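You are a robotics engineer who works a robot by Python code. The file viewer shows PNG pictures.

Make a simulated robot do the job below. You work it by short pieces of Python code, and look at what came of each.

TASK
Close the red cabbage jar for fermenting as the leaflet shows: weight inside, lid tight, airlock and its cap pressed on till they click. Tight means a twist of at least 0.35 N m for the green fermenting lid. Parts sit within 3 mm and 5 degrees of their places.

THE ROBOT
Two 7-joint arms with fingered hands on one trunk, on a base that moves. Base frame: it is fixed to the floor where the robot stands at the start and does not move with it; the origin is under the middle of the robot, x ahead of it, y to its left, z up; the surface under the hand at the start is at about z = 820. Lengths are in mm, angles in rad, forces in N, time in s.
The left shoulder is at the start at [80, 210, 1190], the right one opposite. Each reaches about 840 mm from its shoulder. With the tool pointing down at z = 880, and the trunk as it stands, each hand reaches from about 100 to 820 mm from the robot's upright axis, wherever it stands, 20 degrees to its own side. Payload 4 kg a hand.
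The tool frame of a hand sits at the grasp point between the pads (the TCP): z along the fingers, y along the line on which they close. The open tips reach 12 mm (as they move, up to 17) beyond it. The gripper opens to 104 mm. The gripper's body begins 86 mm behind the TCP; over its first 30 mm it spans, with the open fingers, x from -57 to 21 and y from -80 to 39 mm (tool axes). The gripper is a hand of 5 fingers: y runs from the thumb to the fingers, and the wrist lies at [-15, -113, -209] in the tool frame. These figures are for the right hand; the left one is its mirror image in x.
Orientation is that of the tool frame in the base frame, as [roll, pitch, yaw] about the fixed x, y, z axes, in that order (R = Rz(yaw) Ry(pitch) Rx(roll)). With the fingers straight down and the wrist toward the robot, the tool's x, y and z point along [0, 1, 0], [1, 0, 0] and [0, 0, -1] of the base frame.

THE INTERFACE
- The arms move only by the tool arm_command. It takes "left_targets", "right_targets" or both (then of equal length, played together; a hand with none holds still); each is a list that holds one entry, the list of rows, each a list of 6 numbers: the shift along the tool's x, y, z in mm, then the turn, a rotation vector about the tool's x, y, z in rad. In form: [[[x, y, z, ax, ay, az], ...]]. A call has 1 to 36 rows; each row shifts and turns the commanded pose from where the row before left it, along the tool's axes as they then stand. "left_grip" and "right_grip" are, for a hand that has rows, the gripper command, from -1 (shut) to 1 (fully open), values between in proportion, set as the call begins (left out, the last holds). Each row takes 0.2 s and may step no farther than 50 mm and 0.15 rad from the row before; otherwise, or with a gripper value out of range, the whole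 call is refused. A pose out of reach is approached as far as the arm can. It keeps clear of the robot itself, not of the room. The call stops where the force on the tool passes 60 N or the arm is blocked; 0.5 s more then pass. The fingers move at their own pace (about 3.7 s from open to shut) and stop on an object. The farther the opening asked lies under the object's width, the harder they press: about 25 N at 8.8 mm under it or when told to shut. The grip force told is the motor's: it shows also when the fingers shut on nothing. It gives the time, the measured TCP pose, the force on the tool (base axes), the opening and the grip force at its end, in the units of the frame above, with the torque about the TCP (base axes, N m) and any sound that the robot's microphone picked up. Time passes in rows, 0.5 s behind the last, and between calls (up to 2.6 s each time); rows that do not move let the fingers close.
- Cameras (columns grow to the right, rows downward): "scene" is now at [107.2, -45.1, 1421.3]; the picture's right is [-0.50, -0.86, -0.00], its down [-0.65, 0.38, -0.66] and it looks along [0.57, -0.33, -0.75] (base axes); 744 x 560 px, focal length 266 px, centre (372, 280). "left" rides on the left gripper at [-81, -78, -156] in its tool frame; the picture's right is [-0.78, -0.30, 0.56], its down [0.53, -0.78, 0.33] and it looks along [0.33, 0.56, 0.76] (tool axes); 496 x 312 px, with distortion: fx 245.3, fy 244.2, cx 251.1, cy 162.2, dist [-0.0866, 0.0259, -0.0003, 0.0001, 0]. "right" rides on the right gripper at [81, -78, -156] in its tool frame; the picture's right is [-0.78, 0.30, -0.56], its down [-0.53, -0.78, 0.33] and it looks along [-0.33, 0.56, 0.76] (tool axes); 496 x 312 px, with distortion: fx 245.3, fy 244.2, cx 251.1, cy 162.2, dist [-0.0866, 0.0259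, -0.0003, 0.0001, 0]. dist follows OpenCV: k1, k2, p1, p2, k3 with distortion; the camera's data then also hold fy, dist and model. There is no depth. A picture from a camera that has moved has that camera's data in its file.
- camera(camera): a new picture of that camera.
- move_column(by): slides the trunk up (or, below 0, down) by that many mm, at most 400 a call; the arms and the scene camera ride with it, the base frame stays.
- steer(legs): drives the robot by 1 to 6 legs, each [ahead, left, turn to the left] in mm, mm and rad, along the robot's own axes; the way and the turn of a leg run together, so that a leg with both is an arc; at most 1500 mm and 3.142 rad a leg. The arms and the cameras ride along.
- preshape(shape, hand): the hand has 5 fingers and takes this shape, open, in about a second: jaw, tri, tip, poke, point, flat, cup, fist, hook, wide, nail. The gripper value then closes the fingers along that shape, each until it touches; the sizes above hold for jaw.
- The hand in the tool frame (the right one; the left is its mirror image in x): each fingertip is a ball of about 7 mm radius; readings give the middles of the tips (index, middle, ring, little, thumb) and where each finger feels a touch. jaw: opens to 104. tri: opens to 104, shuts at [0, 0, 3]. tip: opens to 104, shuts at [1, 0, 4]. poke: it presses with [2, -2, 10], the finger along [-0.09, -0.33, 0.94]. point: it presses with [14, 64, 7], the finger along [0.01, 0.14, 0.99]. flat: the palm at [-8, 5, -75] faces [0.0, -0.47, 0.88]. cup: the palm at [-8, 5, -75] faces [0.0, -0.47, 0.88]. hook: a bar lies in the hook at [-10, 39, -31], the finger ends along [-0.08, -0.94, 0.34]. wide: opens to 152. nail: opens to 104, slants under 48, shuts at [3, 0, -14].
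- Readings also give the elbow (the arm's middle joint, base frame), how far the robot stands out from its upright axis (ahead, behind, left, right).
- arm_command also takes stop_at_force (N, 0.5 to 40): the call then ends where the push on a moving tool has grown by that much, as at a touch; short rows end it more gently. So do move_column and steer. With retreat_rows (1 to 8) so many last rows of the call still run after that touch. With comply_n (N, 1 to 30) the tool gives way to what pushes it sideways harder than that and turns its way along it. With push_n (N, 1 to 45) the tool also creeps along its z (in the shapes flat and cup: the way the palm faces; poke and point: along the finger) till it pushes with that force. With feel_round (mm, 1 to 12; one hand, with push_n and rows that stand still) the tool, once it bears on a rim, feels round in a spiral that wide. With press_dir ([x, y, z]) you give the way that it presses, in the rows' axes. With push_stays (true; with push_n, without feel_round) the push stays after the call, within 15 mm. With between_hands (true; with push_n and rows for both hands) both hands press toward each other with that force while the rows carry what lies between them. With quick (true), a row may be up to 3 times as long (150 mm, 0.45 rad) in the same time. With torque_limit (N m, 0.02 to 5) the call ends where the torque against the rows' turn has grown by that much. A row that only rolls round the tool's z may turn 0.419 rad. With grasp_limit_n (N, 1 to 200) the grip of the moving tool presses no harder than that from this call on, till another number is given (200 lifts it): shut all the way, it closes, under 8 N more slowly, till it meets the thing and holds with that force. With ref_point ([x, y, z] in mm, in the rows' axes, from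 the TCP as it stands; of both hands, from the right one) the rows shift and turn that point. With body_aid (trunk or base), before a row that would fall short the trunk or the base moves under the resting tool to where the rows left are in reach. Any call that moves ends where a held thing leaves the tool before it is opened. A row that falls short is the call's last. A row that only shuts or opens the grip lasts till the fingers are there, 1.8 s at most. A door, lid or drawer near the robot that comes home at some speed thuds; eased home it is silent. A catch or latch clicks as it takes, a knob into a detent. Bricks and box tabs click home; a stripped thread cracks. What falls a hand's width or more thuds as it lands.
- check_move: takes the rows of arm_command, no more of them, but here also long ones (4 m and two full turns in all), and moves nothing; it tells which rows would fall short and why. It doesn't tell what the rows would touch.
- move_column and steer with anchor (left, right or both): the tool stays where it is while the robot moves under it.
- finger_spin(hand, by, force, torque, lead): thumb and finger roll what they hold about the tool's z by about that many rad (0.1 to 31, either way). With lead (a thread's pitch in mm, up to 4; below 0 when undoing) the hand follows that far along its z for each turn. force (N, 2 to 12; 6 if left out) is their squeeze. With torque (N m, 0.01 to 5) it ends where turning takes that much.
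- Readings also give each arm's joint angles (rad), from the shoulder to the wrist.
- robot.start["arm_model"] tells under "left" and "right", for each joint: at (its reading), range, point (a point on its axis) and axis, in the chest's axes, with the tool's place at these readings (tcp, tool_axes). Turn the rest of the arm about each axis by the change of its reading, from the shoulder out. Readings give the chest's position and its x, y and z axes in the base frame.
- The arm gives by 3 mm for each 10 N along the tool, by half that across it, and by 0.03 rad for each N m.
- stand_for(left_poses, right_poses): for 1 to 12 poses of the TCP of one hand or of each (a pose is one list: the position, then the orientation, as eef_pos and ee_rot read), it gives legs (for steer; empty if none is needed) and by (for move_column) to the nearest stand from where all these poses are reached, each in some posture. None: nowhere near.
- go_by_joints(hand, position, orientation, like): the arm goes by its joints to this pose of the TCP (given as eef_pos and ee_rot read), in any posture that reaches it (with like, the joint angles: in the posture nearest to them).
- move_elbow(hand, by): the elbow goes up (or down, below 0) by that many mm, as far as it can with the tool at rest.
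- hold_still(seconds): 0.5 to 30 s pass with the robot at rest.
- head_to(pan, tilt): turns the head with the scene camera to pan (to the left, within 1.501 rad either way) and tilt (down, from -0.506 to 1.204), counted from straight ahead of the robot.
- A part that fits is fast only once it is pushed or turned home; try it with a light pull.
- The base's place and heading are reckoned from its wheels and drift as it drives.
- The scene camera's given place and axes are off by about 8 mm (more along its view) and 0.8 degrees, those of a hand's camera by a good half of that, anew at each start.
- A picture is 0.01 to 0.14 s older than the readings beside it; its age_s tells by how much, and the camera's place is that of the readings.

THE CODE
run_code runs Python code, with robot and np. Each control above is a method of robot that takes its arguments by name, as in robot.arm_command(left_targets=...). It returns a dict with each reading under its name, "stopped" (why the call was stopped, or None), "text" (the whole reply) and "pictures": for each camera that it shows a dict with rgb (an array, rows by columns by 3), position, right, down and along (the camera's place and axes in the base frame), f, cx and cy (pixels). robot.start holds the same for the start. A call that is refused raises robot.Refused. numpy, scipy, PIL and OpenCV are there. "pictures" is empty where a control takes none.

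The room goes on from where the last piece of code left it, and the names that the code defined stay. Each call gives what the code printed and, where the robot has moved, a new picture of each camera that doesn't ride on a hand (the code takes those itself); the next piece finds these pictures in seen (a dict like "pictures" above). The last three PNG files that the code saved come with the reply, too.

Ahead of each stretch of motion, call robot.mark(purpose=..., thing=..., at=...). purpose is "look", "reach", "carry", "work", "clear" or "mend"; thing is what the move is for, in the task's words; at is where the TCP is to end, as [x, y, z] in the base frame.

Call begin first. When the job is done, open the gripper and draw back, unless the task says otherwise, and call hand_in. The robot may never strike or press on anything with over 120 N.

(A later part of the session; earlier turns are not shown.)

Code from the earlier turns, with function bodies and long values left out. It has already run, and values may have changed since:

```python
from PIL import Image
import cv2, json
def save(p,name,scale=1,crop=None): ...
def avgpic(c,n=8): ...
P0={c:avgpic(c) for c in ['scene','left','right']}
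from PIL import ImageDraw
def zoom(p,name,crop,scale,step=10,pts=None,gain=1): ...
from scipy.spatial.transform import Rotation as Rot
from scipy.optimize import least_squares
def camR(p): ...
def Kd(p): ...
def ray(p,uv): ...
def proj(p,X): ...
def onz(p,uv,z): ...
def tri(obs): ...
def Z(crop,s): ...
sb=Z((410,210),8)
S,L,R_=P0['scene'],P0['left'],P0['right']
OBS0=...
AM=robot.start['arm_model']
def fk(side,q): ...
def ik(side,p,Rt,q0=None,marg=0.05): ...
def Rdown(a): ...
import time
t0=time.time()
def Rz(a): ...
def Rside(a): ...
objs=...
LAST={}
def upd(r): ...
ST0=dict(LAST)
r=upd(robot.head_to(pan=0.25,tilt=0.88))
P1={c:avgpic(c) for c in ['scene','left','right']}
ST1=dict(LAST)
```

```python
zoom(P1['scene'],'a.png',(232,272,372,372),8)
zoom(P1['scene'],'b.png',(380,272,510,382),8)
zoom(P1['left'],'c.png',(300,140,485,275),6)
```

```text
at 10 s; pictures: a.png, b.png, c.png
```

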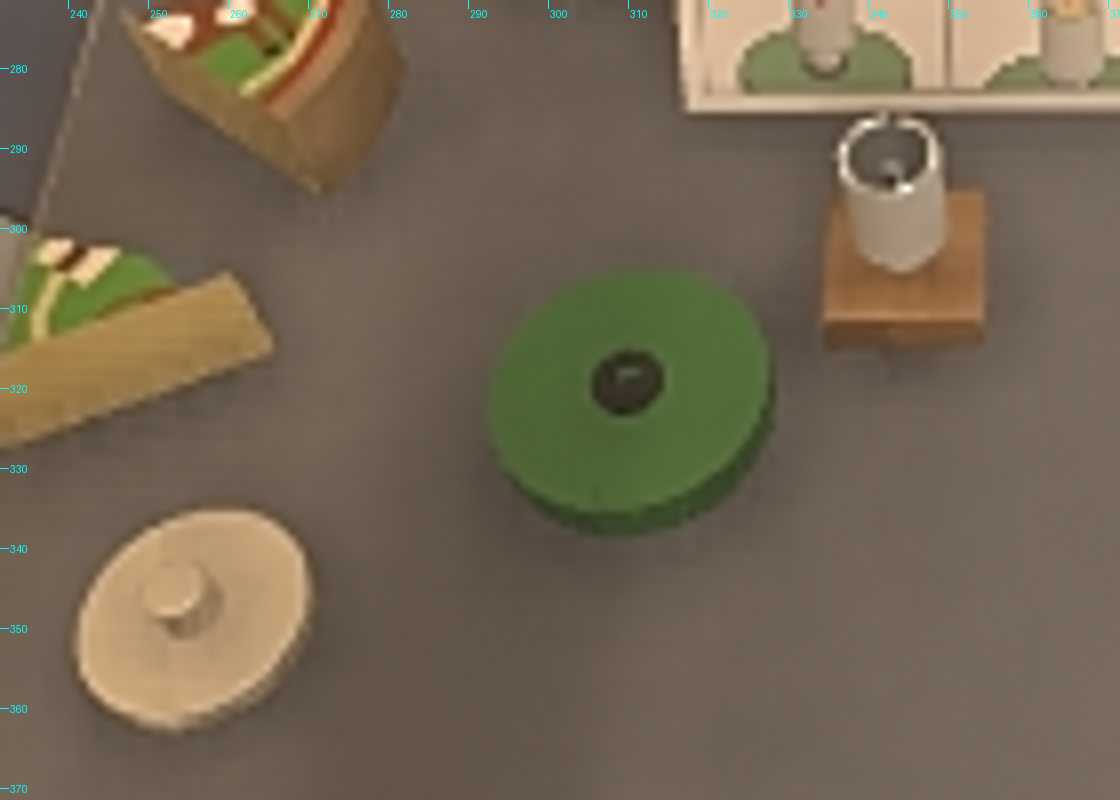

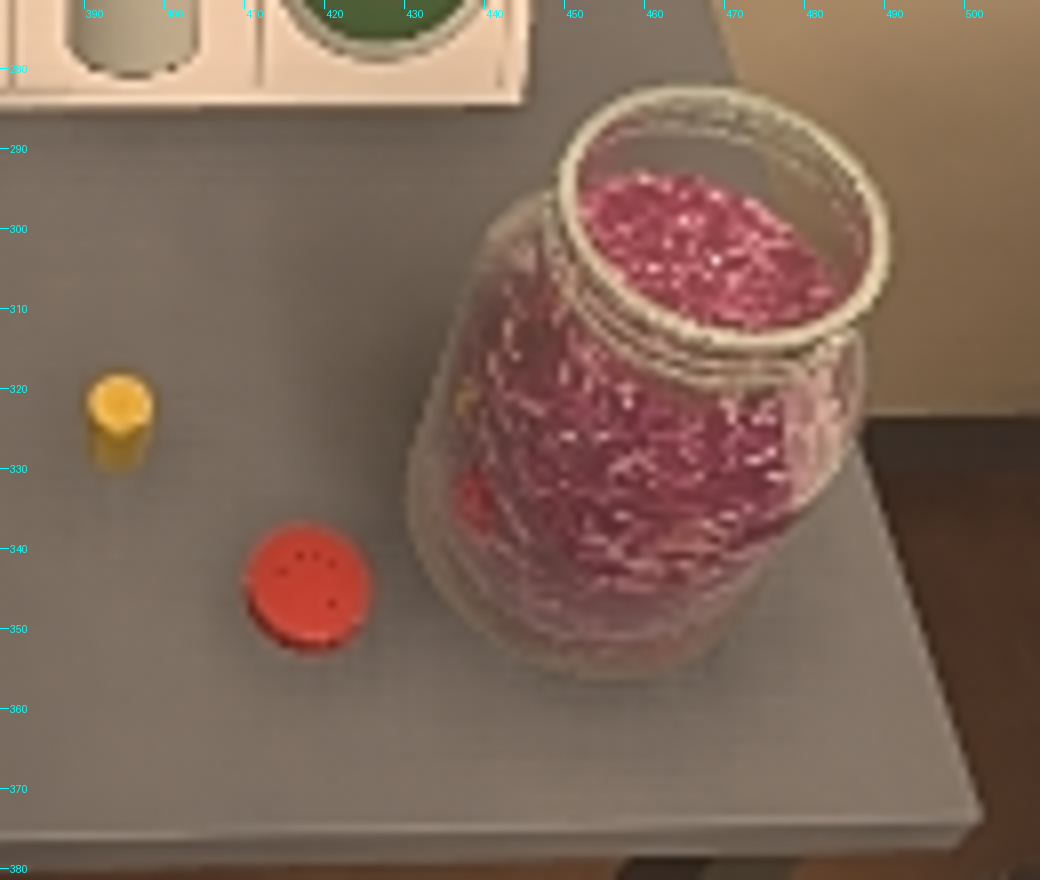

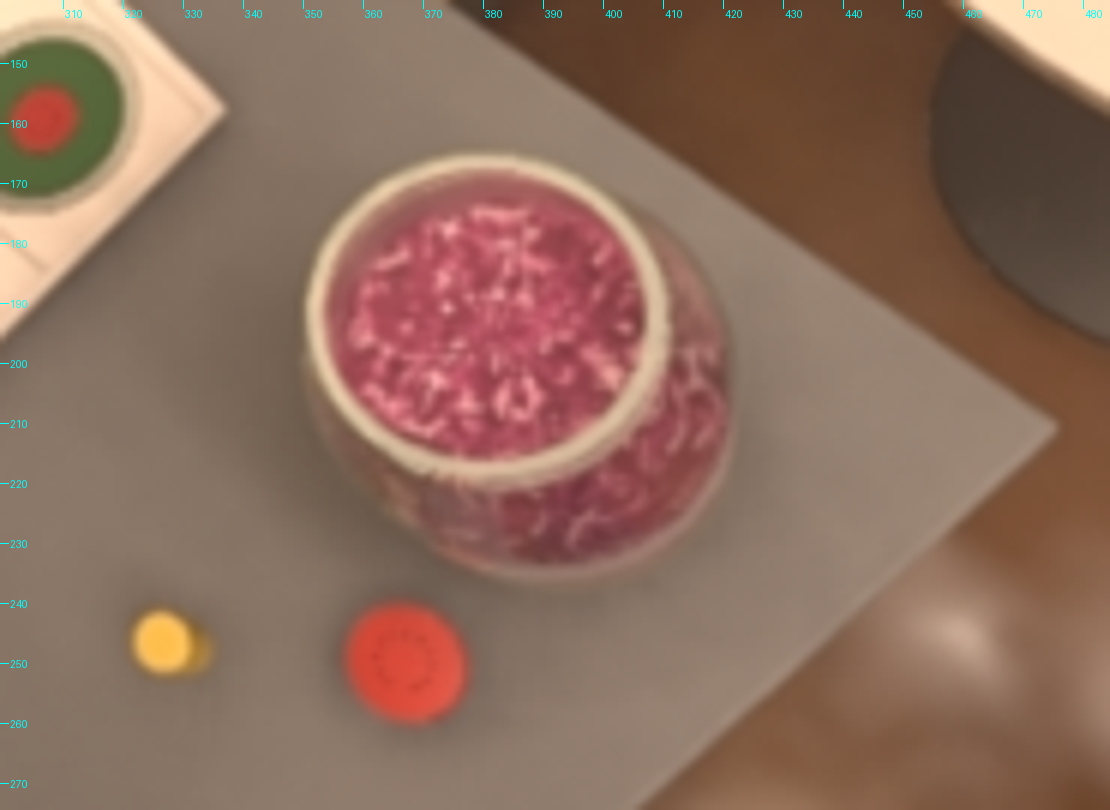

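```python
from scipy.ndimage import map_coordinates, gaussian_filter
from scipy.sparse import lil_matrix
PAR={};PRI={};VIEWS={};OBS=[]
def par(n,v,s):
    PAR[n]=np.array(v,float).ravel();PRI[n]=(PAR[n].copy(),np.ones(len(PAR[n]))*np.array(s,float))
par('cam_scene',np.zeros(6),[5,5,8,.009,.009,.009])
for c in('left','right'): par('cam_'+c,np.zeros(6),[3,3,4.5,.005,.005,.005])
par('ep0',np.zeros(3),[6,6,.015])
def addview(n,p,cam,st,ep=1):
    VIEWS[n]=dict(p=p,cam=cam,ep=ep,st=dict(st));par('v_'+n,np.zeros(6),[.4,.4,.4,.0012,.0012,.0012])
def cal(n,P=None):
    P=P or PAR;v=VIEWS[n];p=v['p'];d=P['cam_'+v['cam']]+P['v_'+n]
    R0=camR(p);pos=p['position']+R0@d[:3];R=R0@Rot.from_rotvec(d[3:]).as_matrix()
    if v['ep']==0:
        e=P['ep0'];Q=Rz(e[2]);pos=Q@pos+[e[0],e[1],0];R=Q@R
    q=dict(p);q.update(position=pos,right=R[:,0],down=R[:,1],along=R[:,2]);return q
def vdeps(n): return ['cam_'+VIEWS[n]['cam'],'v_'+n]+(['ep0'] if VIEWS[n]['ep']==0 else [])
def addpt(n,name,uv,s=0.5):
    OBS.append(dict(tag=(n,name),deps=vdeps(n)+[name],f=lambda P:(proj(cal(n,P),P[name][:3])[0]-np.array(uv))/s))
def undist(p,uv):
    K,d=Kd(p);n=cv2.undistortPointsIter(np.array(uv,float).reshape(-1,1,2),K,d,None,None,(3,50,1e-9))[:,0]
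    return np.c_[n,np.ones(len(n))]
def circ(c,th): return np.c_[c[0]+c[3]*np.cos(th),c[1]+c[3]*np.sin(th),np.full(len(th),c[2])]
def circres(q,c,uv,nn):
    v=nn@camR(q).T;X=q['position']+v*((c[2]-q['position'][2])/v[:,2])[:,None]
    th=np.arctan2(X[:,1]-c[1],X[:,0]-c[0])
    for it in range(2):
        a=proj(q,circ(c,th));t=(proj(q,circ(c,th+1e-3))-a)/1e-3;tn=np.linalg.norm(t,axis=1)
        if it==0: th=th+np.clip(((uv-a)*t).sum(1)/tn**2,-.3,.3)
    d=uv-a;return (d[:,0]*t[:,1]-d[:,1]*t[:,0])/tn
def getc(spec,P=None): # spec: (xy name, z name, r name)
    P=P or PAR;return np.r_[P[spec[0]][:2],P[spec[1]][0],P[spec[2]][0]]
def addcirc(n,spec,uv,s=0.3):
    uv=np.array(uv,float);nn=undist(VIEWS[n]['p'],uv);w=s*max(1,np.sqrt(len(uv)/10))
    OBS[:]=[o for o in OBS if o['tag']!=(n,spec)]
    OBS.append(dict(tag=(n,spec),uv=uv,w=w,deps=vdeps(n)+list(spec),f=lambda P:circres(cal(n,P),getc(spec,P),uv,nn)/w))
def solve(its=6):
    global COV,IDX
    names=list(PAR);IDX={};k=0
    for n in names: IDX[n]=np.arange(k,k+len(PAR[n]));k+=len(PAR[n])
    for it in range(its):
        H=np.zeros((k,k));g=np.zeros(k)
        for n in names:
            m,s=PRI[n];H[IDX[n],IDX[n]]+=1/s**2;g[IDX[n]]+=(PAR[n]-m)/s**2
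        for o in OBS:
            r=o['f'](PAR);J=[];ii=[]
            for n in dict.fromkeys(o['deps']):
                for j in range(len(PAR[n])):
                    h=1e-5;PAR[n][j]+=h;J.append((o['f'](PAR)-r)/h);PAR[n][j]-=h;ii.append(IDX[n][j])
            J=np.array(J).T;px=r*o.get('w',.5);w=1/(1+(px/0.8)**2) if it>1 else np.ones(len(r))
            H[np.ix_(ii,ii)]+=J.T@(J*w[:,None]);g[ii]+=J.T@(r*w);o['rms']=float(np.sqrt(np.mean(px**2)))
        dx=-np.linalg.solve(H,g)
        for n in names: PAR[n]+=dx[IDX[n]]
    COV=np.linalg.inv(H)
def report(pre=None):
    for n in PAR:
        if n.startswith('v_') or (pre and not n.startswith(pre)): continue
        print(n,PAR[n].round(4 if n.startswith(('cam','ep')) else 1).tolist(),'+-',np.sqrt(np.diag(COV))[IDX[n]].round(3 if n.startswith(('cam','ep')) else 1).tolist())
for c in('scene','left','right'):
    addview(c[0]+'0',P0[c],c,ST0,0);addview(c[0]+'1',P1[c],c,ST1,1)
nm={id(S):'s0',id(L):'l0',id(R_):'r0'}
for k,o in OBS0.items():
    par('p_'+k,tri(o)[0],200)
    for p,uv in o: addpt(nm[id(p)],'p_'+k,uv)
a1=Z((232,272),8);b1=Z((380,272),8);c1=Z((300,140),6);h2=Z((0,0),2)
par('p_tabFR',[237,-640,820],[200,200,8]);par('p_leafTR',[625,-665,1120],200);par('p_tabBR',[685,-844,820],[200,200,8])
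for n,k,uv in [('s1','grommet',a1(627,381)),('s1','knob',a1(176,590)),('s1','airtop',a1(888,154)),('s1','leafBL',a1(686,112)),('s1','blockFL',a1(821,320)),('s1','blockFR',a1(986,321)),
 ('s1','yellow',b1(121,404)),('s1','red',b1(309,582)),('s1','leafBR',b1(524,104)),('s1','tabFR',b1(982,818)),('s0','tabFR',sb(1022,828)),
 ('l1','yellow',c1(162,642)),('l1','red',c1(405,662)),('l1','leafBR',c1(229,109)),('l1','tabFR',c1(1060,427)),('l1','grommet',h2(512,606)),
 ('r1','tabFR',h2(104,308)),('r1','leafBR',h2(120,69)),('l1','leafTR',h2(515,160)),('s0','leafTR',(472.7,143.5)),('r0','leafTR',Z((145,0),5)(1113,650))]:
    addpt(n,'p_'+k,uv)
solve();report();print([(o['tag'],round(o['rms'],2)) for o in OBS if o['rms']>.5])
```

```text
cam_scene [-2.2469, 3.4222, 9.0214, 0.0007, -0.0108, -0.0063] +- [3.428, 3.467, 2.886, 0.005, 0.004, 0.003]
cam_left [0.3382, -1.8222, -0.7762, 0.0015, -0.0003, 0.0014] +- [2.364, 2.316, 2.695, 0.004, 0.004, 0.003]
cam_right [0.4559, 1.7788, -5.5908, -0.0026, -0.0036, -0.0036] +- [2.415, 2.272, 2.935, 0.004, 0.004, 0.003]
ep0 [2.9573, -4.2521, -0.0191] +- [2.009, 2.348, 0.003]
p_grommet [601.2, -235.7, 842.4] +- [3.8, 2.6, 4.7]
p_knob [588.0, -74.3, 844.8] +- [3.9, 3.2, 5.0]
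p_airtop [610.6, -347.3, 901.9] +- [3.7, 2.5, 4.2]
p_yellow [482.1, -449.4, 848.9] +- [3.3, 2.3, 4.9]
p_red [400.7, -479.6, 830.6] +- [2.9, 2.3, 5.0]
p_leafBL [728.1, -296.5, 821.5] +- [4.9, 2.9, 5.2]
p_leafBR [545.8, -674.3, 823.6] +- [4.1, 3.4, 5.3]
p_blockFL [597.1, -308.6, 838.2] +- [3.8, 2.5, 4.7]
p_blockFR [571.4, -362.8, 838.6] +- [4.0, 2.5, 5.3]
p_tabFR [238.6, -636.9, 817.0] +- [2.5, 2.8, 4.7]
p_leafTR [680.1, -737.3, 1083.8] +- [5.8, 4.3, 4.4]
p_tabBR [685.0, -844.0, 820.0] +- [200.0, 200.0, 8.0]
[]
at 10 s; pictures: none, as the robot has not moved
```

```python
def edges(n,c,mode='edge',w=2.0,rng=None,N=48,thr=6,sign=0,chan=None,q=None,mask=None):
    # rng: list of (a,b) in deg, 0 = side facing the camera
    q=q or cal(n);img=q['rgb'].astype(float)
    a0=np.arctan2(q['position'][1]-c[1],q['position'][0]-c[0])
    d=np.arange(N)*360/N
    if rng: d=np.array([x for x in d if any((x-a)%360<=(b-a) for a,b in rng)])
    th=a0+np.radians(d);a=proj(q,circ(c,th));t=proj(q,circ(c,th+1e-3))-a
    nr=np.c_[t[:,1],-t[:,0]];nr/=np.linalg.norm(nr,axis=1)[:,None]
    nr*=np.sign(((a-proj(q,c[:3]))*nr).sum(1))[:,None]
    s=np.arange(-w,w+.01,.1);out=[]
    for p0,n0 in zip(a,nr):
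        if not(w+1<p0[0]<img.shape[1]-w-2 and w+1<p0[1]<img.shape[0]-w-2): continue
        if mask is not None and mask(p0): continue
        t0=np.array([-n0[1],n0[0]])
        def sm(ss): 
            v=np.mean([np.array([map_coordinates(img[...,k],[p0[1]+ss*n0[1]+e*t0[1],p0[0]+ss*n0[0]+e*t0[0]],order=1) for k in range(3)]).T for e in(-.5,0,.5)],0)
            return v if chan is None else (v@np.array(chan,float))[:,None]
        if mode=='edge':
            dd=sm(s-.6)-sm(s+.6);g=np.linalg.norm(dd,axis=1) if sign==0 else sign*dd.mean(1)
        else: g=(sm(s)-.5*(sm(s-2)+sm(s+2))).mean(1)
        g=gaussian_filter(g,3,mode='nearest');i=np.argmax(g)
        if 0<i<len(s)-1 and g[i]>thr: out.append(p0+s[i]*n0)
    return np.array(out)
def fitc(n,spec,s=0.3,**k):
    uv=edges(n,getc(spec),**k)
    if len(uv)>=4: addcirc(n,spec,uv,s)
    return len(uv)
def overlay(n,specs,name,crop,scale,gain=1,extra=None,q=None):
    q=q or cal(n);th=np.linspace(0,2*np.pi,60,endpoint=False)
    pts=[proj(q,circ(getc(s) if isinstance(s[0],str) else s,th)) for s in specs]
    if extra is not None: pts.append(proj(q,extra))
    zoom(q,name,crop,scale,step=10 if scale>3.5 else 20,pts=np.vstack(pts) if pts else None,gain=gain)
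par('tab',[820],4)
par('W',[588,-74.3],50);par('W_z',[828],20);par('W_r',[37.5],10);par('K_z',[845],20);par('K_r',[10],5)
par('Lid',[601.2,-235.7],50);par('Lid_z',[838],20);par('Lid_r',[51],10);par('G_z',[842],20);par('G_r',[12],5)
par('A',[610.6,-347.3],50);par('A_z',[902],20);par('A_rm',[16.5],5)
par('Y',[482.1,-449.4],50);par('Y_z',[849],20);par('Y_r',[11],5)
par('C',[400.7,-479.6],50);par('C_z',[831],20);par('C_r',[21],5)
jj=tri([(cal('l1'),c1(487,315)),(cal('s1'),b1(724,218)),(cal('s0'),sb(778,205))]);print(jj)
par('J',jj[0][:2],50);par('J_z',[jj[0][2]],20);par('J_rm',[43],8);par('J_rb',[61],10)
sW=('W','W_z','W_r');sK=('W','K_z','K_r');sL=('Lid','Lid_z','Lid_r');sLb=('Lid','tab','Lid_r');sG=('Lid','G_z','G_r');sA=('A','A_z','A_rm');sY=('Y','Y_z','Y_r');sC=('C','C_z','C_r');sJ=('J','J_z','J_rm');sJb=('J','tab','J_rb')
for it in range(2):
    for n in('s0','s1','l0','r0'):
        fitc(n,sW,sign=1,w=1.5,rng=[(-180,180)] if n!='s0' else None);fitc(n,sL,w=1.5);fitc(n,sA,mode='ridge',w=1.5)
        fitc(n,sG,w=1.5,rng=[(90,270)]);fitc(n,('Lid','Lid_z','G_r'),w=1.5,rng=[(-80,80)])
        if n!='l0': fitc(n,sLb,w=1.5,rng=[(-50,50)])
    for n in('s0','s1','l1','r0'):
        fitc(n,sY,w=1.5,sign=1,N=24);fitc(n,sC,w=1.5,rng=[(80,280)]);fitc(n,('C','tab','C_r'),w=1.5,rng=[(-70,70)],chan=[0,1,1],sign=-1)
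        fitc(n,sJ,mode='ridge',w=2.5,mask=(lambda p:p[1]>258 or p[0]>259 or (p[0]>222 and p[1]>232)) if n=='r0' else None)
    fitc('r1',sJ,mode='ridge',w=2)
    solve(4)
report();print([(o['tag'],round(o['rms'],2)) for o in OBS if o['rms']>.4])
overlay('s1',[sW,sK,sL,sLb,sG,sA,sY,sC,sJ,sJb],'a.png',(232,272,502,382),5)
overlay('r1',[sJ,sJb],'b.png',(0,0,100,130),6)
overlay('r0',[sW,sK,sL,sLb,sG,sA,sY,sC,sJ,sJb],'c.png',(0,0,290,300),3.4)
```

```text
(array([ 382.006, -582.716, 1005.558]), [0.4, 0.4, 0.1])
cam_scene [-1.959, 1.6237, 9.2455, -0.0013, -0.0127, -0.0053] +- [2.324, 2.141, 2.387, 0.003, 0.003, 0.003]
cam_left [0.8328, -2.4299, -0.4923, 0.0004, -0.0027, 0.0038] +- [1.896, 1.925, 2.167, 0.003, 0.003, 0.003]
cam_right [0.2902, 3.3111, -6.1579, 0.0021, -0.0049, -0.0039] +- [2.021, 1.811, 2.136, 0.003, 0.003, 0.003]
ep0 [5.3944, -2.8719, -0.0222] +- [1.349, 1.627, 0.002]
p_grommet [602.0, -234.7, 844.1] +- [2.9, 2.3, 3.0]
p_knob [588.6, -73.7, 847.5] +- [3.0, 2.7, 3.0]
p_airtop [611.3, -346.1, 902.9] +- [2.9, 2.2, 2.8]
p_yellow [483.3, -448.2, 849.1] +- [2.6, 2.1, 3.5]
p_red [401.9, -478.3, 830.5] +- [2.3, 2.0, 3.6]
p_leafBL [727.8, -295.3, 823.9] +- [3.8, 2.6, 3.5]
p_leafBR [546.4, -672.2, 824.8] +- [3.2, 2.6, 3.3]
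p_blockFL [598.0, -307.4, 839.4] +- [3.0, 2.3, 3.2]
p_blockFR [572.3, -361.5, 839.5] +- [3.3, 2.2, 3.9]
p_tabFR [239.8, -635.7, 816.1] +- [2.1, 2.1, 3.1]
p_leafTR [681.4, -737.3, 1083.1] +- [4.3, 3.6, 3.1]
p_tabBR [685.0, -844.0, 820.0] +- [200.0, 200.0, 8.0]
tab [820.3] +- [2.7]
W [588.1, -73.3] +- [2.9, 2.6]
W_z [830.9] +- [2.7]
W_r [38.6] +- [0.2]
K_z [845.0] +- [20.0]
K_r [10.0] +- [5.0]
Lid [602.5, -234.5] +- [2.8, 2.3]
Lid_z [839.6] +- [2.6]
Lid_r [50.6] +- [0.3]
G_z [843.7] +- [2.6]
G_r [12.6] +- [0.1]
A [611.8, -346.4] +- [2.8, 2.2]
A_z [901.5] +- [2.5]
A_rm [16.7] +- [0.1]
Y [483.0, -448.3] +- [2.4, 1.9]
Y_z [849.7] +- [2.7]
Y_r [11.1] +- [0.1]
C [401.5, -478.6] +- [2.1, 1.9]
C_z [830.4] +- [2.7]
C_r [21.2] +- [0.2]
J [384.9, -582.0] +- [2.1, 1.9]
J_z [1007.4] +- [2.3]
J_rm [43.8] +- [0.2]
J_rb [61.0] +- [10.0]
[(('s0', ('A', 'A_z', 'A_rm')), 0.41), (('s0', ('J', 'J_z', 'J_rm')), 0.52)]
at 10 s; pictures: a.png, b.png, c.png
```

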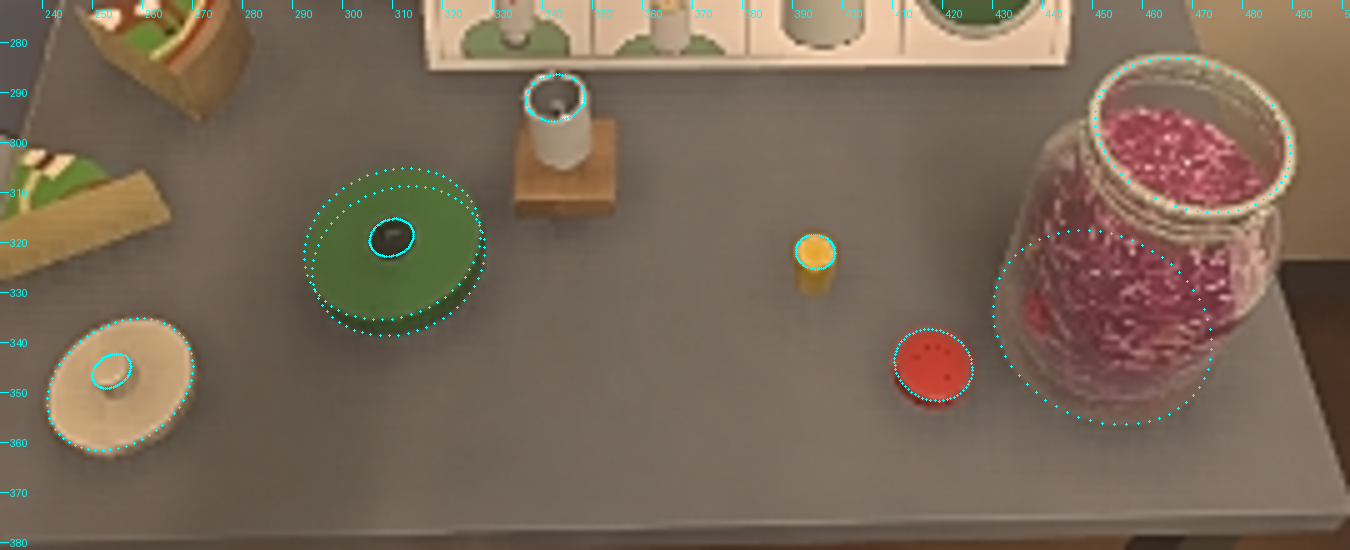

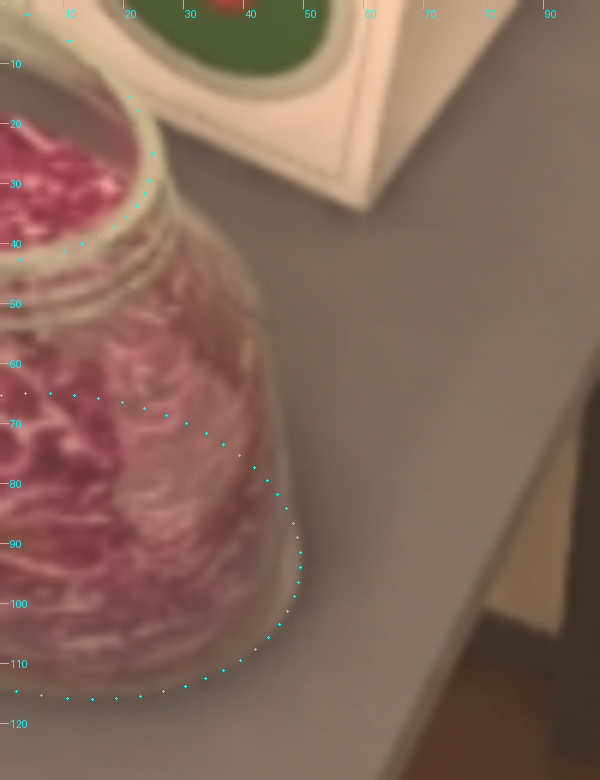

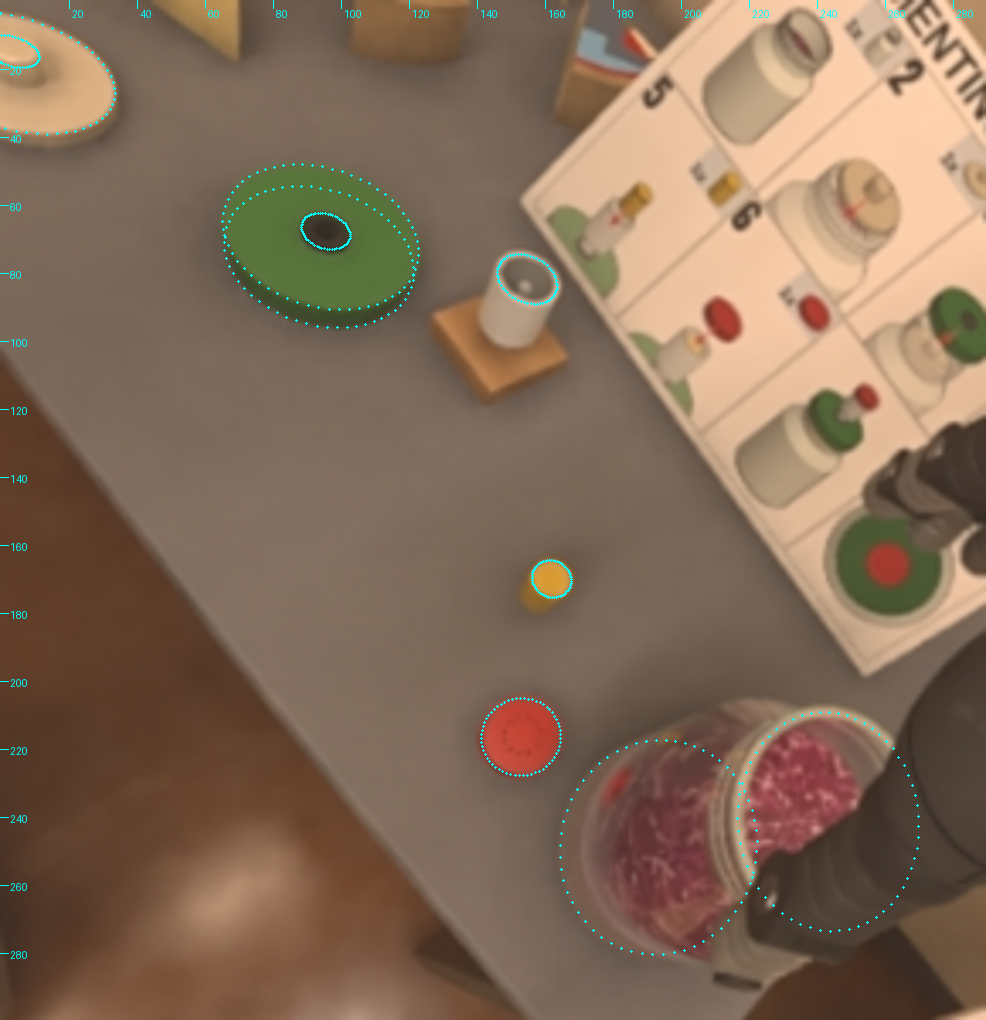

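```python
from scipy.spatial.transform import Slerp
from math import comb
def pose(side,st=None):
    st=st or LAST;return np.array(st[side+'_eef_pos'],float),Rot.from_euler('xyz',st[side+'_ee_rot']).as_matrix()
def rows_from(p,R,poses):
    rows=[]
    for p2,R2 in poses:
        rows.append([float(x) for x in np.r_[R.T@(p2-p),Rot.from_matrix(R.T@R2).as_rotvec()]]);p,R=p2,R2
    return rows
def path(side,p1,R1=None,ctrl=(),v=42,w=.13,nmin=2,rs=(0,1),start=None):
    p0,R0=start or pose(side);R1=R0 if R1 is None else R1
    C=np.array([p0,*ctrl,p1],float);m=len(C)-1;u=np.linspace(0,1,400)
    B=sum(comb(m,i)*(u**i*(1-u)**(m-i))[:,None]*C[i] for i in range(m+1))
    s=np.r_[0,np.cumsum(np.linalg.norm(np.diff(B,axis=0),axis=1))]+u*1e-6;s/=s[-1]
    rv=Rot.from_matrix(R1@R0.T).as_rotvec()
    for n in range(nmin,37):
        k=np.arange(n);vel=np.minimum(1,np.minimum(k+1,n-k)/3.);f=np.cumsum(vel)/vel.sum()
        ps=[(np.array([np.interp(x,s,B[:,j]) for j in range(3)]),Rot.from_rotvec(rv*np.clip((x-rs[0])/(rs[1]-rs[0]),0,1)).as_matrix()@R0) for x in f]
        rows=rows_from(p0,R0,ps);a=np.array(rows)
        if np.linalg.norm(a[:,:3],axis=1).max()<=v and np.linalg.norm(a[:,3:],axis=1).max()<=w: return rows
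    raise Exception('too long')
ZR=[0.]*6
def brief(r,side):
    p,R=pose(side,r)
    print('t',r['t'],side,p,'yhead %.1f'%np.degrees(np.arctan2(R[1,1],R[0,1])),'z',R[:,2],'F',r[side+'_ft_force'],'T',r[side+'_torque'],'open',r[side+'_opening'],'grip',r[side+'_finger_force'],'| stopped:',r['stopped'])
    skip=('t:','left_e','right_e','left_ft','right_ft','left_torque','right_torque','left_opening','right_opening','left_finger_force','right_finger_force','left_shape','right_shape','trunk','robot x','stands','chest','head pan',('left' if side=='right' else 'right')+'_fingertips',('left' if side=='right' else 'right')+'_joint')
    for l in r['text'].split('\n'):
        if not l.startswith(skip): print('   ',l)
def cmd(side,rows,grip=None,**k):
    a={side+'_targets':[rows]}
    if grip is not None: a[side+'_grip']=float(grip)
    r=upd(robot.arm_command(**a,**k));brief(r,side);return r
def snap(n,c,k=6):
    p=avgpic(c,k);addview(n,p,c,LAST);return p
Jc=np.r_[PAR['J'],930];Rr=Rside(np.radians(27))
pre=Jc-105*Rr[:,2]
rows=path('right',pre,Rr,ctrl=[pre-150*Rr[:,2]+[0,0,40]],rs=(0,.85))
print(len(rows),pre);print(robot.check_move(right_targets=[rows+[[0,0,110,0,0,0]]])['text'])
# view from the hold
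q=dict(P1['right']);q.update(position=Jc+Rr@[81,-78,-150],right=Rr@[-.78,.3,-.56],down=Rr@[-.53,-.78,.33],along=Rr@[-.33,.56,.76])
print(proj(q,[[*PAR['J'],z] for z in(980,1007,1040,1075,1090,1110)]))
# shoulder of jar, round table height
o,v=ray(cal('r1'),(43,48));t=((PAR['J']-o[:2])@v[:2])/(v[:2]@v[:2]);print(o+v*t)
q1,q2=cal('s1'),cal('r1');u1=np.array([(522,325),(580,284),(690,480),(600,435),(680,315)],float);u2=np.array([h2(239,380),h2(395,213),h2(400,576),h2(280,500),h2(490,245)])
print(least_squares(lambda c:np.r_[circres(q1,c,u1,undist(q1,u1)),circres(q2,c,u2,undist(q2,u2))],[150,-1100,750,300]).x)
```

```text
17 [ 291.303 -629.643  930.   ]
every row is in reach
right fingertips at the last pose, as now bent (base frame): [[417.0, -627.0, 937.0], [418.0, -627.0, 920.0], [415.0, -629.0, 903.0], [397.0, -636.0, 888.0], [363.0, -523.0, 931.0]]
[[198.116 169.568]
 [163.417 148.188]
 [117.004 119.326]
 [ 62.728  85.34 ]
 [ 37.342  69.469]
 [ -0.015  46.331]]
[ 388.158 -643.735  956.013]
[  117.331 -1049.441   745.045   289.735]
at 10 s; pictures: scene
```

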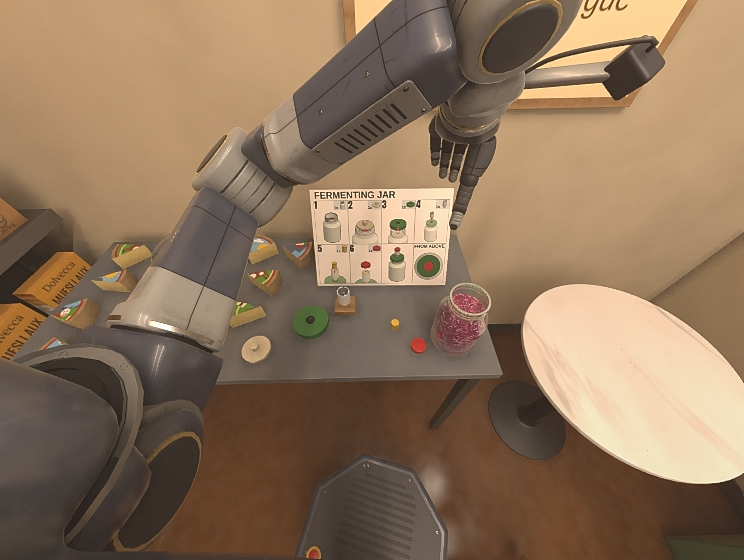

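```python
robot.mark(purpose='reach',thing='red cabbage jar',at=[float(x) for x in Jc])
upd(robot.preshape(shape='wide',hand='right'))
rows=path('right',pre,Rr,ctrl=[pre-150*Rr[:,2]+[0,0,40]],rs=(0,.85))
r=cmd('right',rows,grip=1)
snap('r2','right');snap('s2','scene')
overlay('r2',[sJ,sJb,sC,sY,sA,sL,sW],'b.png',(0,0,496,312),2.4)
```

```text
t 15.6 right [ 290.2 -628.3  929.3] yhead -63.3 z [0.894 0.449 0.001] F [-0.6, 0.2, -0.6] T [-0.02, 0.01, -0.01] open 151.4 grip 0.0 | stopped: None
    right_fingertips: [[5.4, 81.4, -14.2], [-11.1, 83.0, -13.9], [-28.0, 82.9, -17.8], [-45.5, 78.7, -37.8], [0.2, -83.9, -15.7]]
    right_joint angles: [1.37, -0.077, -0.73, 1.304, 1.656, -1.183, -0.354]
    right joints allow a turn about the tool's z of: [2.967, -1.396]
    stops so far: 1
at 16 s; pictures: scene, b.png
```

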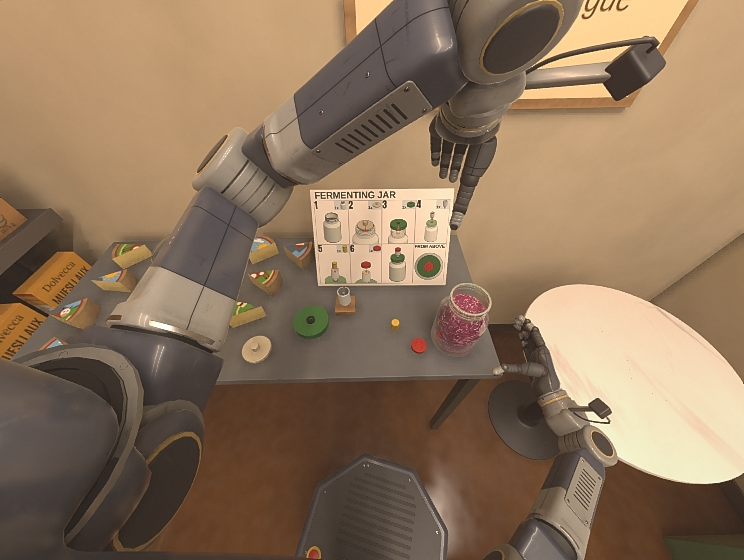

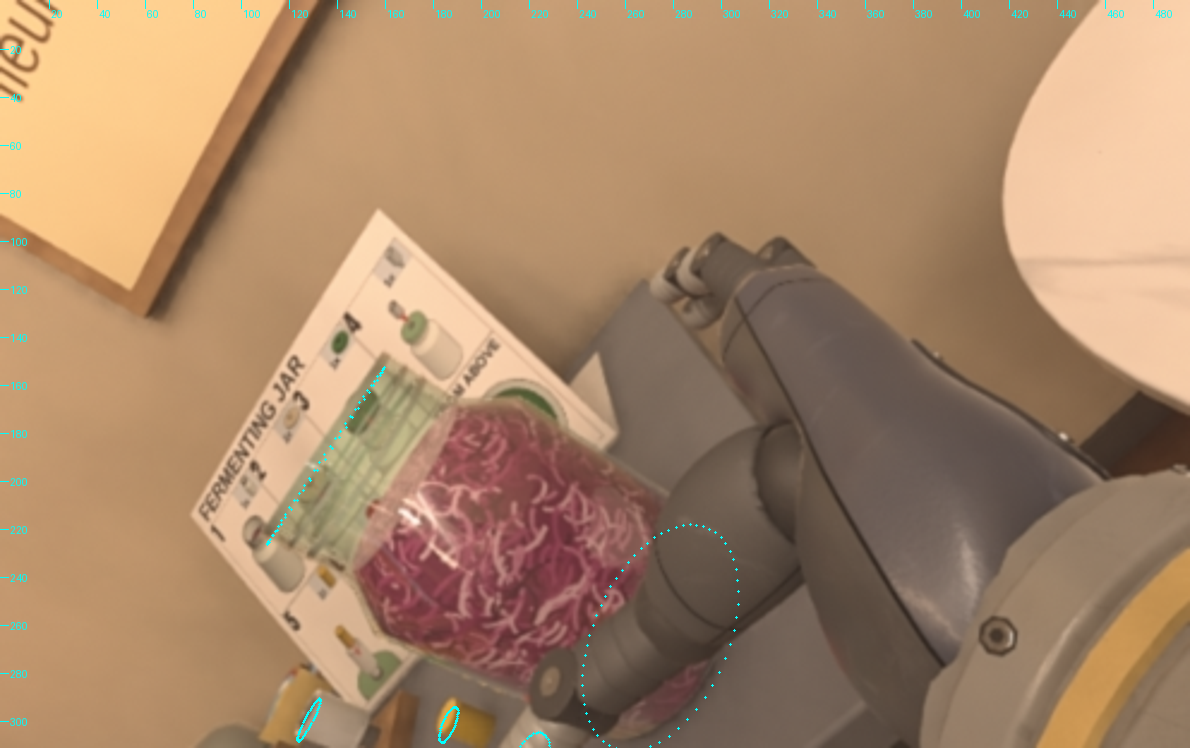

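```python
def planeview(n,O,e1,e2,ur,vr,name,k=5,gain=1,step=10,q=None,lines=(),pts=None):
    q=q or cal(n);u=np.arange(ur[0],ur[1],1/k);v=np.arange(vr[1],vr[0],-1/k);U,V=np.meshgrid(u,v)
    X=np.array(O,float)+U.reshape(-1,1)*e1+V.reshape(-1,1)*e2;uv=proj(q,X).astype(np.float32)
    im=cv2.remap(q['rgb'],uv[:,0].reshape(U.shape),uv[:,1].reshape(U.shape),cv2.INTER_CUBIC)
    im=Image.fromarray(np.clip(im*float(gain),0,255).astype(np.uint8));d=ImageDraw.Draw(im)
    us=range(int(np.ceil(ur[0]/step)*step),int(ur[1]),step);vs=range(int(np.ceil(vr[0]/step)*step),int(vr[1]),step)
    for a in us:
        d.text(((a-ur[0])*k+2,2),str(a),fill=(0,255,255))
        for b in vs:
            X,Y=(a-ur[0])*k,(vr[1]-b)*k;d.line([X-2,Y,X+2,Y],fill=(0,255,255));d.line([X,Y-2,X,Y+2],fill=(0,255,255))
    for b in vs: d.text((2,(vr[1]-b)*k-5),str(b),fill=(0,255,255))
    for l in lines: d.line([(l[0]-ur[0])*k,(vr[1]-l[1])*k,(l[2]-ur[0])*k,(vr[1]-l[3])*k],fill=(0,0,255))
    im.save(name)
def sideaxes(n,xy):
    q=cal(n);f=np.r_[np.array(xy)[:2]-q['position'][:2],0];D=np.linalg.norm(f);f/=D;return np.cross(f,[0,0,1.]),f,D
def sideview(n,xy,ur,vr,name,**k):
    e1,f,D=sideaxes(n,xy);print(n,'right',e1,'fwd',f,'D %.1f'%D,'cam',cal(n)['position'])
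    planeview(n,[xy[0],xy[1],0],e1,np.array([0,0,1.]),ur,vr,name,**k)
def silres(q,xy,r,nn):
    v=nn@camR(q).T;d=np.array(xy[:2])-q['position'][:2];h=np.linalg.norm(v[:,:2],axis=1)
    off=np.abs(v[:,0]*d[1]-v[:,1]*d[0])/h;depth=(v[:,:2]@d)/h**2
    return (off-r)*q['f']/depth
def fitsil(n,xyn,rn,zl,zr,w=2,s=.3,thr=6):
    q=cal(n);xy=PAR[xyn];r=PAR[rn][0];e1,f,D=sideaxes(n,xy);img=q['rgb'].astype(float);out=[]
    for sg,zs in((-1,zl),(1,zr)):
        for z in zs:
            X=np.r_[xy[:2],z]+sg*e1*r*D/np.sqrt(D*D-r*r);p0=proj(q,X)[0];t0=proj(q,X+[0,0,1])[0]-p0;t0/=np.linalg.norm(t0);n0=np.array([t0[1],-t0[0]])
            if not(w+1<p0[0]<img.shape[1]-w-2 and w+1<p0[1]<img.shape[0]-w-2): continue
            ss=np.arange(-w,w+.01,.1)
            sm=lambda ss:np.mean([np.array([map_coordinates(img[...,k],[p0[1]+ss*n0[1]+e*t0[1],p0[0]+ss*n0[0]+e*t0[0]],order=1) for k in range(3)]).T for e in(-1,-.5,0,.5,1)],0)
            g=gaussian_filter(np.linalg.norm(sm(ss-.6)-sm(ss+.6),axis=1),3,mode='nearest');i=np.argmax(g)
            if 0<i<len(ss)-1 and g[i]>thr: out.append(p0+ss[i]*n0)
    if len(out)<2: print('no sil',n,xyn);return
    uv=np.array(out);nn=undist(q,uv);ww=s*max(1,np.sqrt(len(uv)/6));tag=(n,'sil',xyn,rn)
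    OBS[:]=[o for o in OBS if o['tag']!=tag]
    OBS.append(dict(tag=tag,uv=uv,w=ww,deps=vdeps(n)+[xyn,rn],f=lambda P:silres(cal(n,P),P[xyn],P[rn][0],nn)/ww))
    return silres(q,xy,r,nn).round(1)
sideview('r2',PAR['J'],(-100,100),(860,1030),'a.png',k=5)
zoom(VIEWS['r2']['p'],'b.png',(140,75,280,195),7)
zoom(VIEWS['r2']['p'],'c.png',(100,250,250,312),7)
```

```text
r2 right [ 0.167 -0.986  0.   ] fwd [0.986 0.167 0.   ] D 276.9 cam [ 111.792 -628.114 1011.051]
at 16 s; pictures: a.png, b.png, c.png
```

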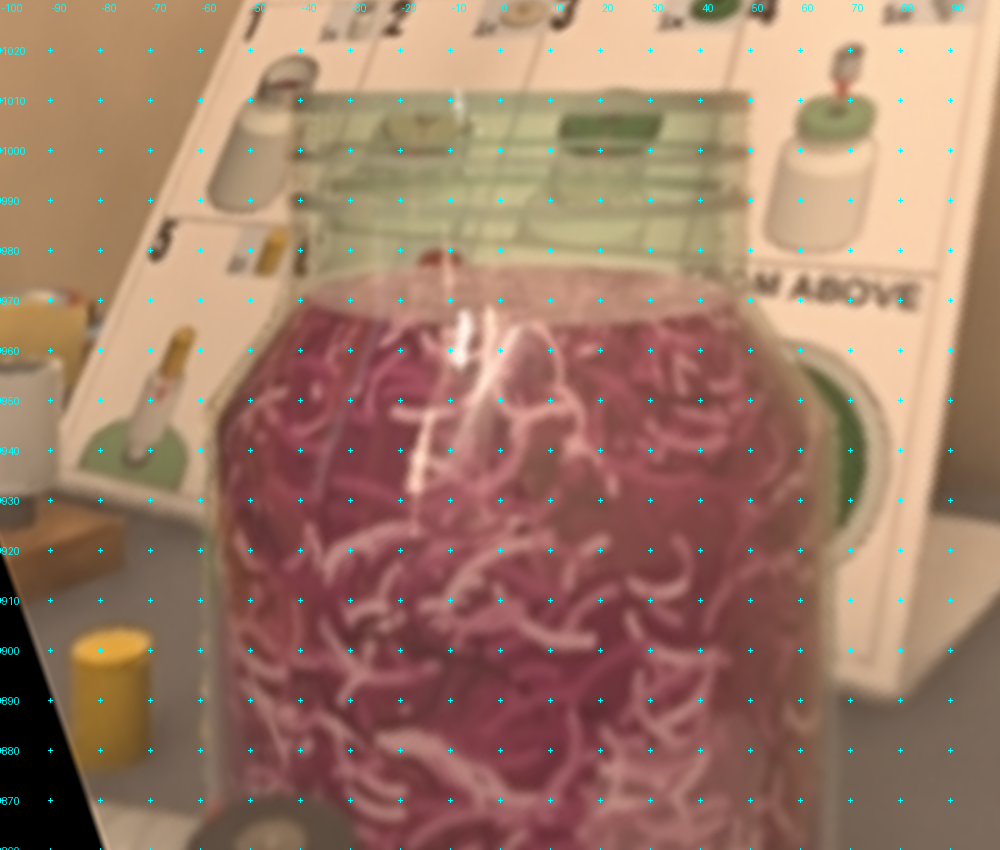

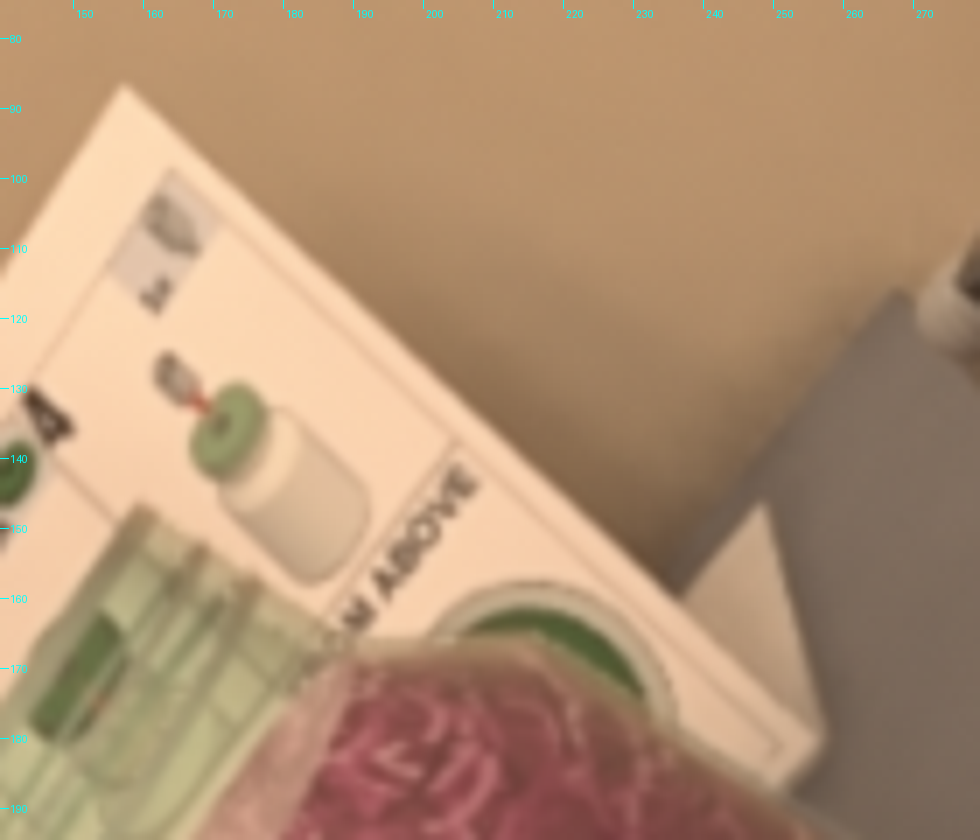

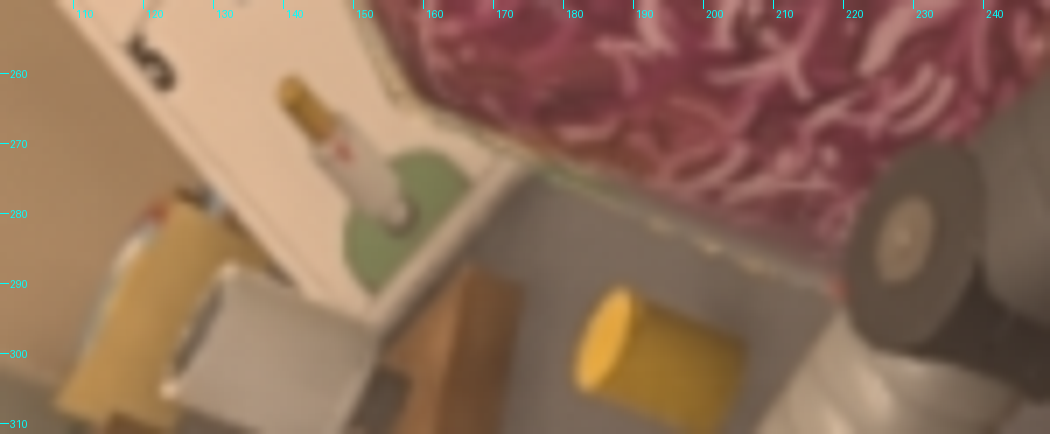

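```python
def side2px(n,xy,pts):
    e1,f,D=sideaxes(n,xy);return proj(cal(n),[np.r_[np.array(xy)[:2],z]+u*e1 for u,z in pts])
def addsil(n,xyn,rn,uv,zn=None,s=.5):
    uv=np.array(uv);nn=undist(VIEWS[n]['p'],uv)
    def f(P):
        q=cal(n,P);r=silres(q,P[xyn],P[rn][0],nn)
        if zn:
            v=nn@camR(q).T;d=P[xyn][:2]-q['position'][:2];dep=(v[:,:2]@d)/(v[:,:2]**2).sum(1)
            r=np.r_[r,(q['position'][2]+dep*v[:,2]-P[zn][0])*q['f']/dep]
        return r/s
    tag=(n,'msil',xyn,rn,zn);OBS[:]=[o for o in OBS if o['tag']!=tag]
    OBS.append(dict(tag=tag,uv=uv,w=s,deps=vdeps(n)+[xyn,rn]+([zn] if zn else []),f=f))
par('J_ro',[45.5],3);par('J_zt',[1011],10);par('A_ro',[17.8],2)
addsil('r2','J','J_ro',side2px('r2',PAR['J'],[(-42,1011.7),(50,1011.7)]),'J_zt')
addsil('r2','J','J_rb',side2px('r2',PAR['J'],[(-58.6,945),(66.3,945),(66.3,905)]))
def link(a,b,d,s):
    OBS[:]=[o for o in OBS if o['tag']!=('link',a,b)]
    OBS.append(dict(tag=('link',a,b),w=.1,deps=[a,b],f=lambda P:(P[a]-P[b]-d)/s))
link('J_zt','J_z',1.0,1.0)
z7=Z((140,75),7);addpt('r2','p_leafTR',z7(124,83));addpt('r2','p_leafBR',z7(829,738));addpt('r2','p_leafBL',Z((100,250),7)(376,345),1)
addpt('r2','p_airtop',Z((100,250),7)(198,330),.6)
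fitc('r2',sY,w=2,sign=1,N=24)
solve();fitc('r2',sY,w=1.5,sign=1,N=24);print(fitsil('r2','Y','Y_r',[830,835,840,845],[830,835,840,845]))
solve();report(('cam','tab','W','J','Lid','A','Y','C'));print([(o['tag'],round(o['rms'],2)) for o in OBS if o['rms']>.4])
```

```text
[-0.3 -0.3 -0.3 -0.2 -0.2 -0.3]
cam_scene [-0.294, 0.8743, 8.1955, -0.0008, -0.0112, -0.0026] +- [1.918, 1.815, 1.889, 0.003, 0.003, 0.002]
cam_left [1.975, -4.2708, -2.3831, 0.0021, -0.0023, 0.0061] +- [1.414, 1.69, 1.441, 0.002, 0.003, 0.002]
cam_right [2.174, 5.2255, -7.2701, 0.0002, -0.0031, -0.0012] +- [1.483, 1.088, 1.459, 0.002, 0.002, 0.002]
tab [820.8] +- [1.9]
W [588.9, -75.5] +- [2.6, 2.2]
W_z [831.4] +- [2.0]
W_r [38.7] +- [0.2]
Lid [602.8, -237.1] +- [2.6, 1.6]
Lid_z [840.1] +- [1.8]
Lid_r [50.7] +- [0.3]
A [611.8, -349.2] +- [2.5, 1.4]
A_z [902.1] +- [1.6]
A_rm [16.7] +- [0.1]
Y [482.1, -450.7] +- [2.1, 1.3]
Y_z [850.9] +- [1.7]
Y_r [10.9] +- [0.1]
C [400.6, -480.9] +- [1.9, 1.3]
C_z [831.0] +- [1.9]
C_r [21.3] +- [0.2]
J [383.6, -584.5] +- [1.7, 1.4]
J_z [1008.0] +- [1.2]
J_rm [43.9] +- [0.2]
J_rb [60.9] +- [0.5]
J_ro [45.3] +- [0.4]
J_zt [1009.1] +- [1.2]
A_ro [17.8] +- [2.0]
[(('r0', 'p_leafBL'), 0.45), (('s0', ('A', 'A_z', 'A_rm')), 0.42), (('s0', ('J', 'J_z', 'J_rm')), 0.53), (('r2', 'p_leafBL'), 0.47)]
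at 16 s; pictures: none, as the robot has not moved
```

```python
tgt=np.r_[PAR['J'],928]+5*Rr[:,2]
robot.mark(purpose='reach',thing='red cabbage jar',at=[float(x) for x in tgt])
r=cmd('right',path('right',tgt,Rr,v=25),stop_at_force=5)
snap('r3','right')
if not r['stopped']:
    r=cmd('right',[ZR],grip=-1)
snap('r4','right');snap('s4','scene');snap('l4','left')
sideview('r3',PAR['J'],(-80,80),(900,1030),'a.png',k=5)
sideview('r4',PAR['J'],(-80,80),(900,1030),'b.png',k=5)
overlay('l4',[sJ,sJb,sC,sY],'c.png',(300,100,496,280),5)
```

```text
t 20.6 right [ 382.8 -583.8  931.4] yhead -62.8 z [ 0.889  0.458 -0.003] F [-2.0, -0.4, 0.5] T [0.04, -0.02, 0.05] open 151.4 grip 0.0 | stopped: stopped in row 7 (right hand): the force on the tool changed by as much as was asked; the commanded pose now lies on the row's line, as far along as the tool got
    right_fingertips: [[5.4, 81.4, -14.2], [-11.1, 83.0, -13.9], [-28.0, 82.9, -17.8], [-45.5, 78.7, -37.8], [0.0, -84.0, -15.7]]
    right_touch: [-, -, -, -, [-3.1, -47.1, -36.4]]
    right_joint angles: [1.276, -0.077, -1.012, 1.297, 1.799, -0.836, -0.429]
    right joints allow a turn about the tool's z of: [3.142, -1.396]
    stops so far: 1
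    stopped in row 7 (right hand): the force on the tool changed by as much as was asked; the commanded pose now lies on the row's line, as far along as the tool got
r3 right [-0.015 -1.     0.   ] fwd [ 1.    -0.015  0.   ] D 183.5 cam [ 200.127 -581.671 1010.357]
r4 right [-0.015 -1.     0.   ] fwd [ 1.    -0.015  0.   ] D 183.5 cam [ 200.127 -581.671 1010.357]
at 21 s; pictures: scene, a.png, b.png, c.png
```

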